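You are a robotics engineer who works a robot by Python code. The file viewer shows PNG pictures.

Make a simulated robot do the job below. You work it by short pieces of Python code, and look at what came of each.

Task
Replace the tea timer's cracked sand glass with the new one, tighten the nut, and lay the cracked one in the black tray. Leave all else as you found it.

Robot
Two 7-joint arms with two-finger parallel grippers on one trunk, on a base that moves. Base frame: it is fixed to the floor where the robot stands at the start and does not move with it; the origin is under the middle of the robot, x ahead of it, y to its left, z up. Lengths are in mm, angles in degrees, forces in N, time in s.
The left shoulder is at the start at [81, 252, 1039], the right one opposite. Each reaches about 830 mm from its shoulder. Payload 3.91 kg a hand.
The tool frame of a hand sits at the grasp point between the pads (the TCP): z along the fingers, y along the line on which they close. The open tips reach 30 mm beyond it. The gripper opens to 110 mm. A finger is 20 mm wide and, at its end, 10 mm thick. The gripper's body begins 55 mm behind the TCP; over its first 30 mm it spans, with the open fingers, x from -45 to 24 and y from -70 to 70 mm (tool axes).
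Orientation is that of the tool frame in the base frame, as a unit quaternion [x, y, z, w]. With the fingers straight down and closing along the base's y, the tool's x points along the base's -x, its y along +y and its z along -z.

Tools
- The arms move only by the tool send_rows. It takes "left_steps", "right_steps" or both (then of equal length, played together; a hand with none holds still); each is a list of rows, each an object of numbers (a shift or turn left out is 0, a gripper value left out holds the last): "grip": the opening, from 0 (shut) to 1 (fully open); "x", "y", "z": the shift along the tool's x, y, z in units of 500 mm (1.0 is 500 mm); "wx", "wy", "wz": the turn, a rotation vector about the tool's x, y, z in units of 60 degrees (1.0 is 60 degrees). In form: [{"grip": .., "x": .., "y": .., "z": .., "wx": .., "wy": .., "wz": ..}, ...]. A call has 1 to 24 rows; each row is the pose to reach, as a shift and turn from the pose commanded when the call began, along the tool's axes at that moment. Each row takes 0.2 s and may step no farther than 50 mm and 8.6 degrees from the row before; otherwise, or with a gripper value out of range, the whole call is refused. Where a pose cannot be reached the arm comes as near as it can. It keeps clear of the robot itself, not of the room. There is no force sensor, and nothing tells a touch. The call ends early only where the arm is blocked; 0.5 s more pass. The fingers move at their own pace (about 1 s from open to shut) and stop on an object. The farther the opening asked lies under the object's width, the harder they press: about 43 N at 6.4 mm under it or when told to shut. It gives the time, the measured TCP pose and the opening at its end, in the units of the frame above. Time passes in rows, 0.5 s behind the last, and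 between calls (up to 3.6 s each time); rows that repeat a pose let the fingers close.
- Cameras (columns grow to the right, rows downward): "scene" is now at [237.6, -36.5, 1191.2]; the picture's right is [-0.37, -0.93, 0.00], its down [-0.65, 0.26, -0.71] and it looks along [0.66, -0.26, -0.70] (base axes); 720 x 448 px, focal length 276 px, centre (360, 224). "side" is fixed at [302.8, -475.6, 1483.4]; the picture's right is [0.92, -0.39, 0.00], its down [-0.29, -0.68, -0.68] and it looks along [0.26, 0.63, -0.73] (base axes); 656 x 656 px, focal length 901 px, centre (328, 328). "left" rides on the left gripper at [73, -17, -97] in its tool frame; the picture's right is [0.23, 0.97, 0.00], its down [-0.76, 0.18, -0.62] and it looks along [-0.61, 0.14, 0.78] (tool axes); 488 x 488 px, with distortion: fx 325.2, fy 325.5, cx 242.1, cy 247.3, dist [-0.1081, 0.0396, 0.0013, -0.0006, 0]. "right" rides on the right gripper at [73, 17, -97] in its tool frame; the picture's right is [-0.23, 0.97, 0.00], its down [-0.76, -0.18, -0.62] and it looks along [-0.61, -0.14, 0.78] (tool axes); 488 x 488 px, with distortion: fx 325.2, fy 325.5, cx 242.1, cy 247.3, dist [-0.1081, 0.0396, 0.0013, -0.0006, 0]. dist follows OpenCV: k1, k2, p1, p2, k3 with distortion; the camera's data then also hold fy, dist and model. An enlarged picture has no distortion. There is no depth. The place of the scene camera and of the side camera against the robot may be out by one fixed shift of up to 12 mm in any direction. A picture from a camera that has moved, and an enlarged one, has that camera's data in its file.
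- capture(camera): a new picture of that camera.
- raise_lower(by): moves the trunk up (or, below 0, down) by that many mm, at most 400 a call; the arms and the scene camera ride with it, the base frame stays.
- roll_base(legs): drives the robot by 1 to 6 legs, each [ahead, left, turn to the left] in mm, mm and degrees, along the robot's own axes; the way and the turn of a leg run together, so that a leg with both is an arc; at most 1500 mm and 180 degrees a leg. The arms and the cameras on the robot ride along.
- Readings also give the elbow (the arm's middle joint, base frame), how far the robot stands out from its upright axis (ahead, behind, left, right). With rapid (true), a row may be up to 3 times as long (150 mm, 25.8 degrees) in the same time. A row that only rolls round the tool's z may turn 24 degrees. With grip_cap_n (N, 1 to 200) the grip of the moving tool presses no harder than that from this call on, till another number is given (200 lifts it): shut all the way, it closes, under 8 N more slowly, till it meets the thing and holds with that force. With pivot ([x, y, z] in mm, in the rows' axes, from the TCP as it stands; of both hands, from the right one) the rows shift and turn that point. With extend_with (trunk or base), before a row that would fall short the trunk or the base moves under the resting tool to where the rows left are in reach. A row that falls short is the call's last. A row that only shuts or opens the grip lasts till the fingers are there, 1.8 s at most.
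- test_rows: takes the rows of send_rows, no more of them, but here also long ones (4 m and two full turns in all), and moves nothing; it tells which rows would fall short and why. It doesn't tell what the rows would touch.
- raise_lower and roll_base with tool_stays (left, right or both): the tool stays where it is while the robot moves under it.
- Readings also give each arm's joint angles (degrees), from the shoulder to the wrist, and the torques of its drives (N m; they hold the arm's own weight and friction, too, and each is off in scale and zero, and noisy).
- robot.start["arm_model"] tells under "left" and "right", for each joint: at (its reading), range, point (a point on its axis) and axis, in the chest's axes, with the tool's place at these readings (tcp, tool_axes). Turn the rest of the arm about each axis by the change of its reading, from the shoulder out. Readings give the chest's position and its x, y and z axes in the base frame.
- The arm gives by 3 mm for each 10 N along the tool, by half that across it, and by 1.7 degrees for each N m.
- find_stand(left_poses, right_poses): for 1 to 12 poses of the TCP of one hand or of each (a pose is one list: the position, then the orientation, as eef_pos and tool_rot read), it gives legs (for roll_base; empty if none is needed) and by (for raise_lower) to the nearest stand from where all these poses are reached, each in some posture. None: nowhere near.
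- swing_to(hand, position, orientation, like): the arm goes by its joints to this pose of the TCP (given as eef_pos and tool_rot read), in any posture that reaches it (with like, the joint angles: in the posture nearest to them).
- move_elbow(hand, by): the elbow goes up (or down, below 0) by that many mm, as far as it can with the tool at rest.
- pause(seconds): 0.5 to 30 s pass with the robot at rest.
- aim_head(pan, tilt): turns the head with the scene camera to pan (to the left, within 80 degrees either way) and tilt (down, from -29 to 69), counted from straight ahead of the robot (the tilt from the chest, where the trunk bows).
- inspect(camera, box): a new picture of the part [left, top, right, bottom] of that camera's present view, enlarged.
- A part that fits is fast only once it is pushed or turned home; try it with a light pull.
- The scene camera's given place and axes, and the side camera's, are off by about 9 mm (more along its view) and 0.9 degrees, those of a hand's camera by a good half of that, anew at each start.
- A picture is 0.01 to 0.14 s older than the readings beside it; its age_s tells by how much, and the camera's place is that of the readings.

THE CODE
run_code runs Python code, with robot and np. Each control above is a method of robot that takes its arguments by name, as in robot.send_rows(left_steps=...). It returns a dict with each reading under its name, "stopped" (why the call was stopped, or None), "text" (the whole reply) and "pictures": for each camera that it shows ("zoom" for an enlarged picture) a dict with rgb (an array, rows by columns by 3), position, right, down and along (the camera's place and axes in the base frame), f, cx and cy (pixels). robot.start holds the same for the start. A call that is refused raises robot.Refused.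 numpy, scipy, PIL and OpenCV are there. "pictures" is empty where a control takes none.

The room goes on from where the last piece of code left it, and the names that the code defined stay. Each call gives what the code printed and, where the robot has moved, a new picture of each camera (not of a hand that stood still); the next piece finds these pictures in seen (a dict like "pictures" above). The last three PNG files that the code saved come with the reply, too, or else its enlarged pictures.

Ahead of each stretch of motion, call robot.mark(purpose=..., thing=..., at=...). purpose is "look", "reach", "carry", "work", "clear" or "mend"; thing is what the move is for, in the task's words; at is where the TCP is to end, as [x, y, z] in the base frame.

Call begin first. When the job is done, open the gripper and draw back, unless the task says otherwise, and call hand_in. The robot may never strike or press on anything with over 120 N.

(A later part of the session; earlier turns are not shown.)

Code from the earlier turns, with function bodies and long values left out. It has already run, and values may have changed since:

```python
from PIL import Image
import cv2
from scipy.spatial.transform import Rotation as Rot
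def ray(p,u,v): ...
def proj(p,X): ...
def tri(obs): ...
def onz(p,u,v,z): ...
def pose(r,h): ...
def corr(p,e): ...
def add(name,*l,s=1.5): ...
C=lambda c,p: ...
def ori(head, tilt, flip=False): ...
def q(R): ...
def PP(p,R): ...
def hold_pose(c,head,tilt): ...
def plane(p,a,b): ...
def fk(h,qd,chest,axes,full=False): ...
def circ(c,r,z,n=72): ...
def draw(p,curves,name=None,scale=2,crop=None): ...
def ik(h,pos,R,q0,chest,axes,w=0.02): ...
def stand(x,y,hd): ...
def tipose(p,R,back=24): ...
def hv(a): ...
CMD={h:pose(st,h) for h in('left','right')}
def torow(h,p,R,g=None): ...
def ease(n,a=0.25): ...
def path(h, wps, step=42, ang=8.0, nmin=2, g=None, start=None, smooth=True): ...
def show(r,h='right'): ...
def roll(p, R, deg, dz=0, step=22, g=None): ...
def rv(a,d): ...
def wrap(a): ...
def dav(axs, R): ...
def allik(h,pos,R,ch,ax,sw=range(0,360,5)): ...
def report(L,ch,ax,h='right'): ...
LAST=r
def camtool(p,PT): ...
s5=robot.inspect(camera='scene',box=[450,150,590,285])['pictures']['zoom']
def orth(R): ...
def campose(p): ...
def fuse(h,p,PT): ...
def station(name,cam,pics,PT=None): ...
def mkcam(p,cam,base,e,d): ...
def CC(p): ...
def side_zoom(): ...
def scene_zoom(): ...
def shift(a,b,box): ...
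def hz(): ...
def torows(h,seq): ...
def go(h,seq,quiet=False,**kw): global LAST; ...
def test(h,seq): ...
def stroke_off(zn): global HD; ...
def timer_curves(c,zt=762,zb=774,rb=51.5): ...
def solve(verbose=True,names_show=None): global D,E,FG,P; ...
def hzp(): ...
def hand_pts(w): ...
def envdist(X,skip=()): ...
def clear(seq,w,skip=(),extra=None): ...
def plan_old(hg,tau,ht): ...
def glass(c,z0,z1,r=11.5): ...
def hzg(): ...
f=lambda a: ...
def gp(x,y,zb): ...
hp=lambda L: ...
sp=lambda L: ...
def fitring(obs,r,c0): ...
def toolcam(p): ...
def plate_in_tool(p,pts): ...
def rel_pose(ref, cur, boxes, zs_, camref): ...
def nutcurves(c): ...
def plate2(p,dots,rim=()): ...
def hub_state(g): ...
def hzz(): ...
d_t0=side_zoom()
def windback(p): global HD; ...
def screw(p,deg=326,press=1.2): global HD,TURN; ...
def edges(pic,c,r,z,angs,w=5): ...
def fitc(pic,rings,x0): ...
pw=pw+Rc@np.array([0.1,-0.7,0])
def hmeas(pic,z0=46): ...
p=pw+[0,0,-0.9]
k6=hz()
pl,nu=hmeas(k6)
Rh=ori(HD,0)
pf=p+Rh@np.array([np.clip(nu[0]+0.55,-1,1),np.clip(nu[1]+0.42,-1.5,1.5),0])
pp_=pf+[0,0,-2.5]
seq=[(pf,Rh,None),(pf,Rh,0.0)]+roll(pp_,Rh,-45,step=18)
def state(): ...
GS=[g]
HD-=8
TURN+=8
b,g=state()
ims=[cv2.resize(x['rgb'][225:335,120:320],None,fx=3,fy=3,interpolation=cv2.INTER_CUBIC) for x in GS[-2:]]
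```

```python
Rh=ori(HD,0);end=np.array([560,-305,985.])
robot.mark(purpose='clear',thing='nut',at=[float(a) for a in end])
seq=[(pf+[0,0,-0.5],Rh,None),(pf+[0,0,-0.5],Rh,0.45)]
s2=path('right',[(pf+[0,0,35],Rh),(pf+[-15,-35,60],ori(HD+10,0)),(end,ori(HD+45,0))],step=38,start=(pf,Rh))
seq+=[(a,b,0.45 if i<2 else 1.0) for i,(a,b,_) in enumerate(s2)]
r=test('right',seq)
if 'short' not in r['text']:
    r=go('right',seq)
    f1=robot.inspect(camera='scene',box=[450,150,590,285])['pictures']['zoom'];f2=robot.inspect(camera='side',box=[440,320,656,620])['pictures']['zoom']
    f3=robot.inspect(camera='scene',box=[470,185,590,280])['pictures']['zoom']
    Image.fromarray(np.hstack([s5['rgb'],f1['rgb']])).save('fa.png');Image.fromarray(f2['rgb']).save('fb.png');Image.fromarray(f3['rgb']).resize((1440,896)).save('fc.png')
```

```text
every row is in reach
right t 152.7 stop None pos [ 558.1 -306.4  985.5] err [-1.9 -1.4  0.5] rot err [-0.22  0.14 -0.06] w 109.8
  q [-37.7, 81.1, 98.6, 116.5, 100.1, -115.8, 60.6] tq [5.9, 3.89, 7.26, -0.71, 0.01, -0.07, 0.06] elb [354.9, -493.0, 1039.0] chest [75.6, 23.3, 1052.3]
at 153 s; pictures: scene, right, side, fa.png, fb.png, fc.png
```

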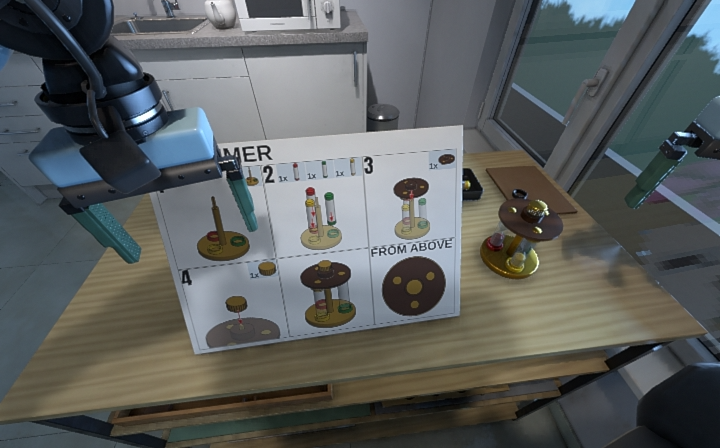

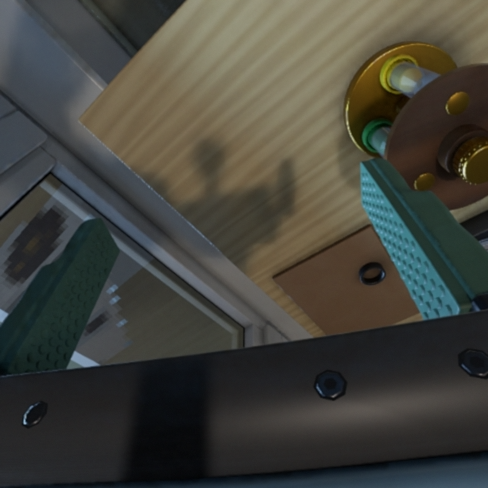

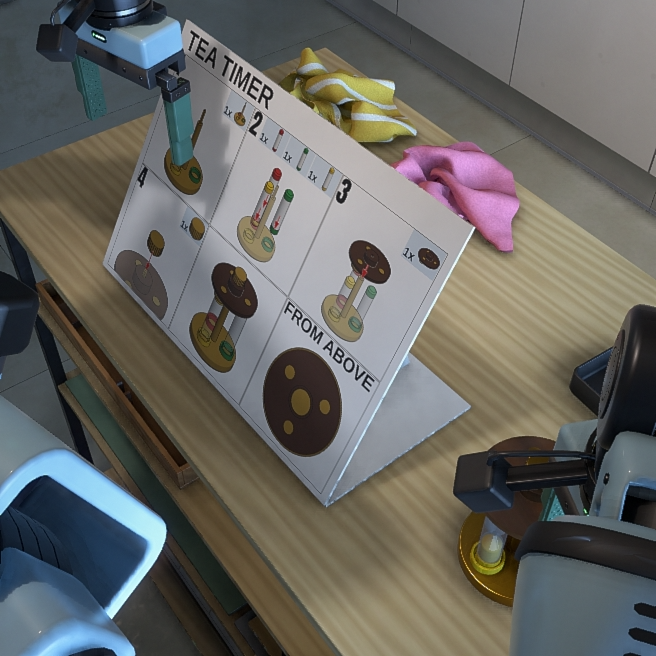

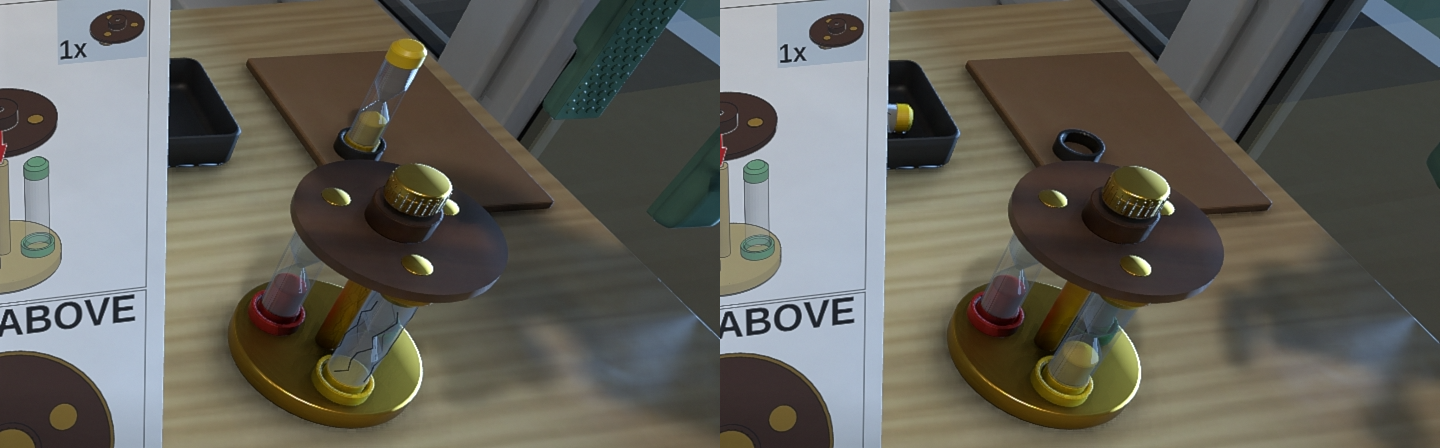

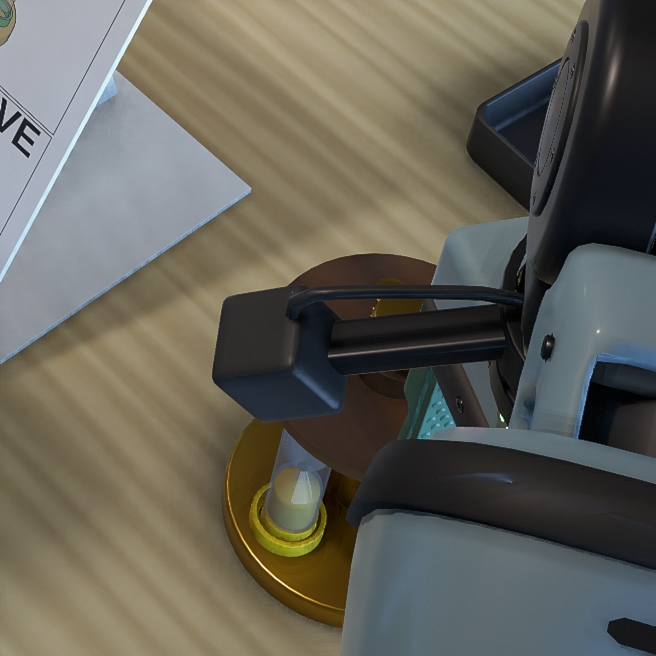

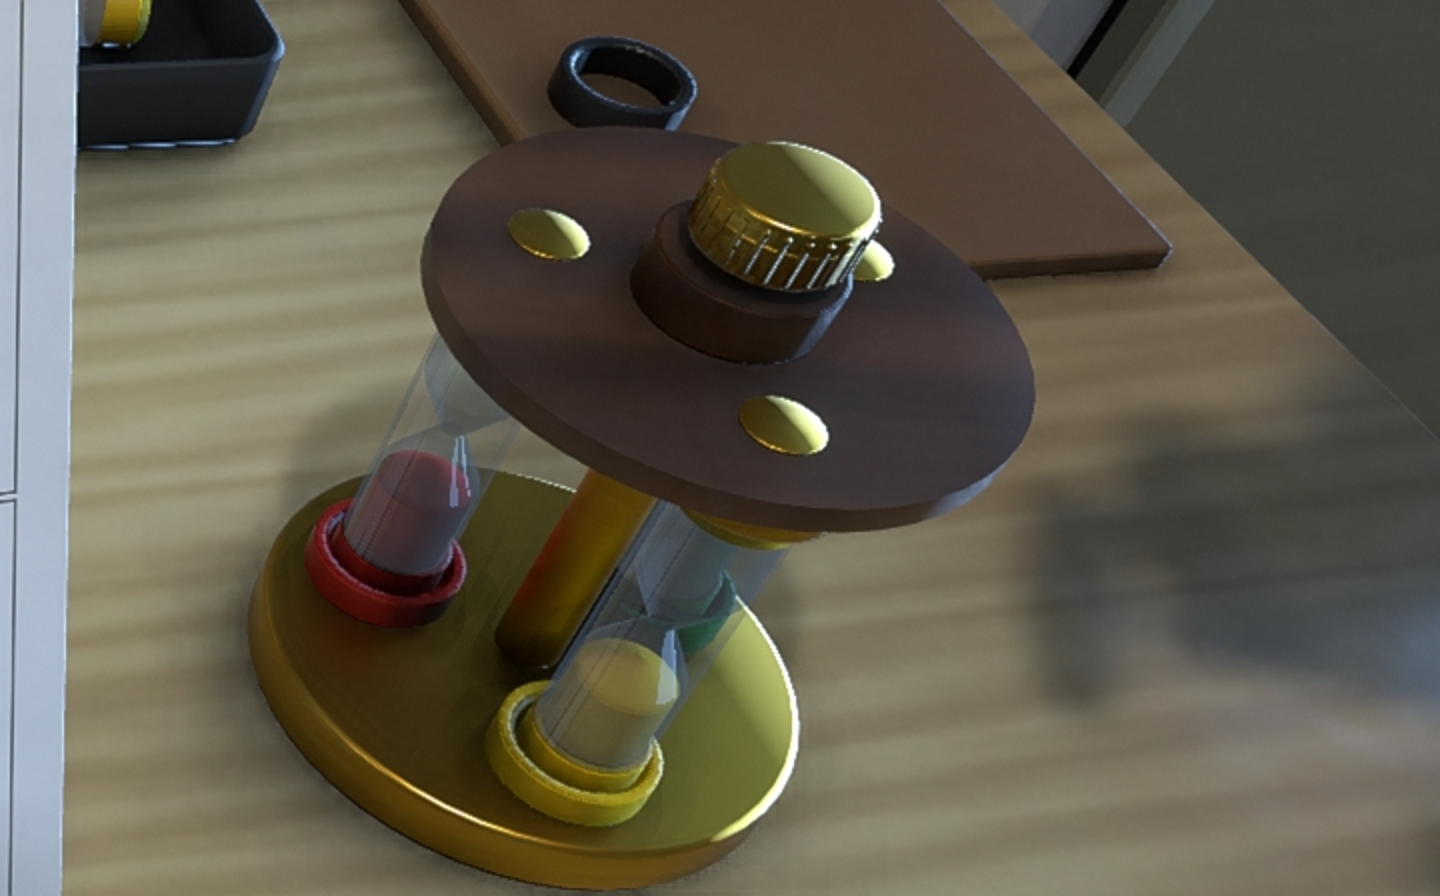

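Request:
hand_in()

```text
Handed in.
```

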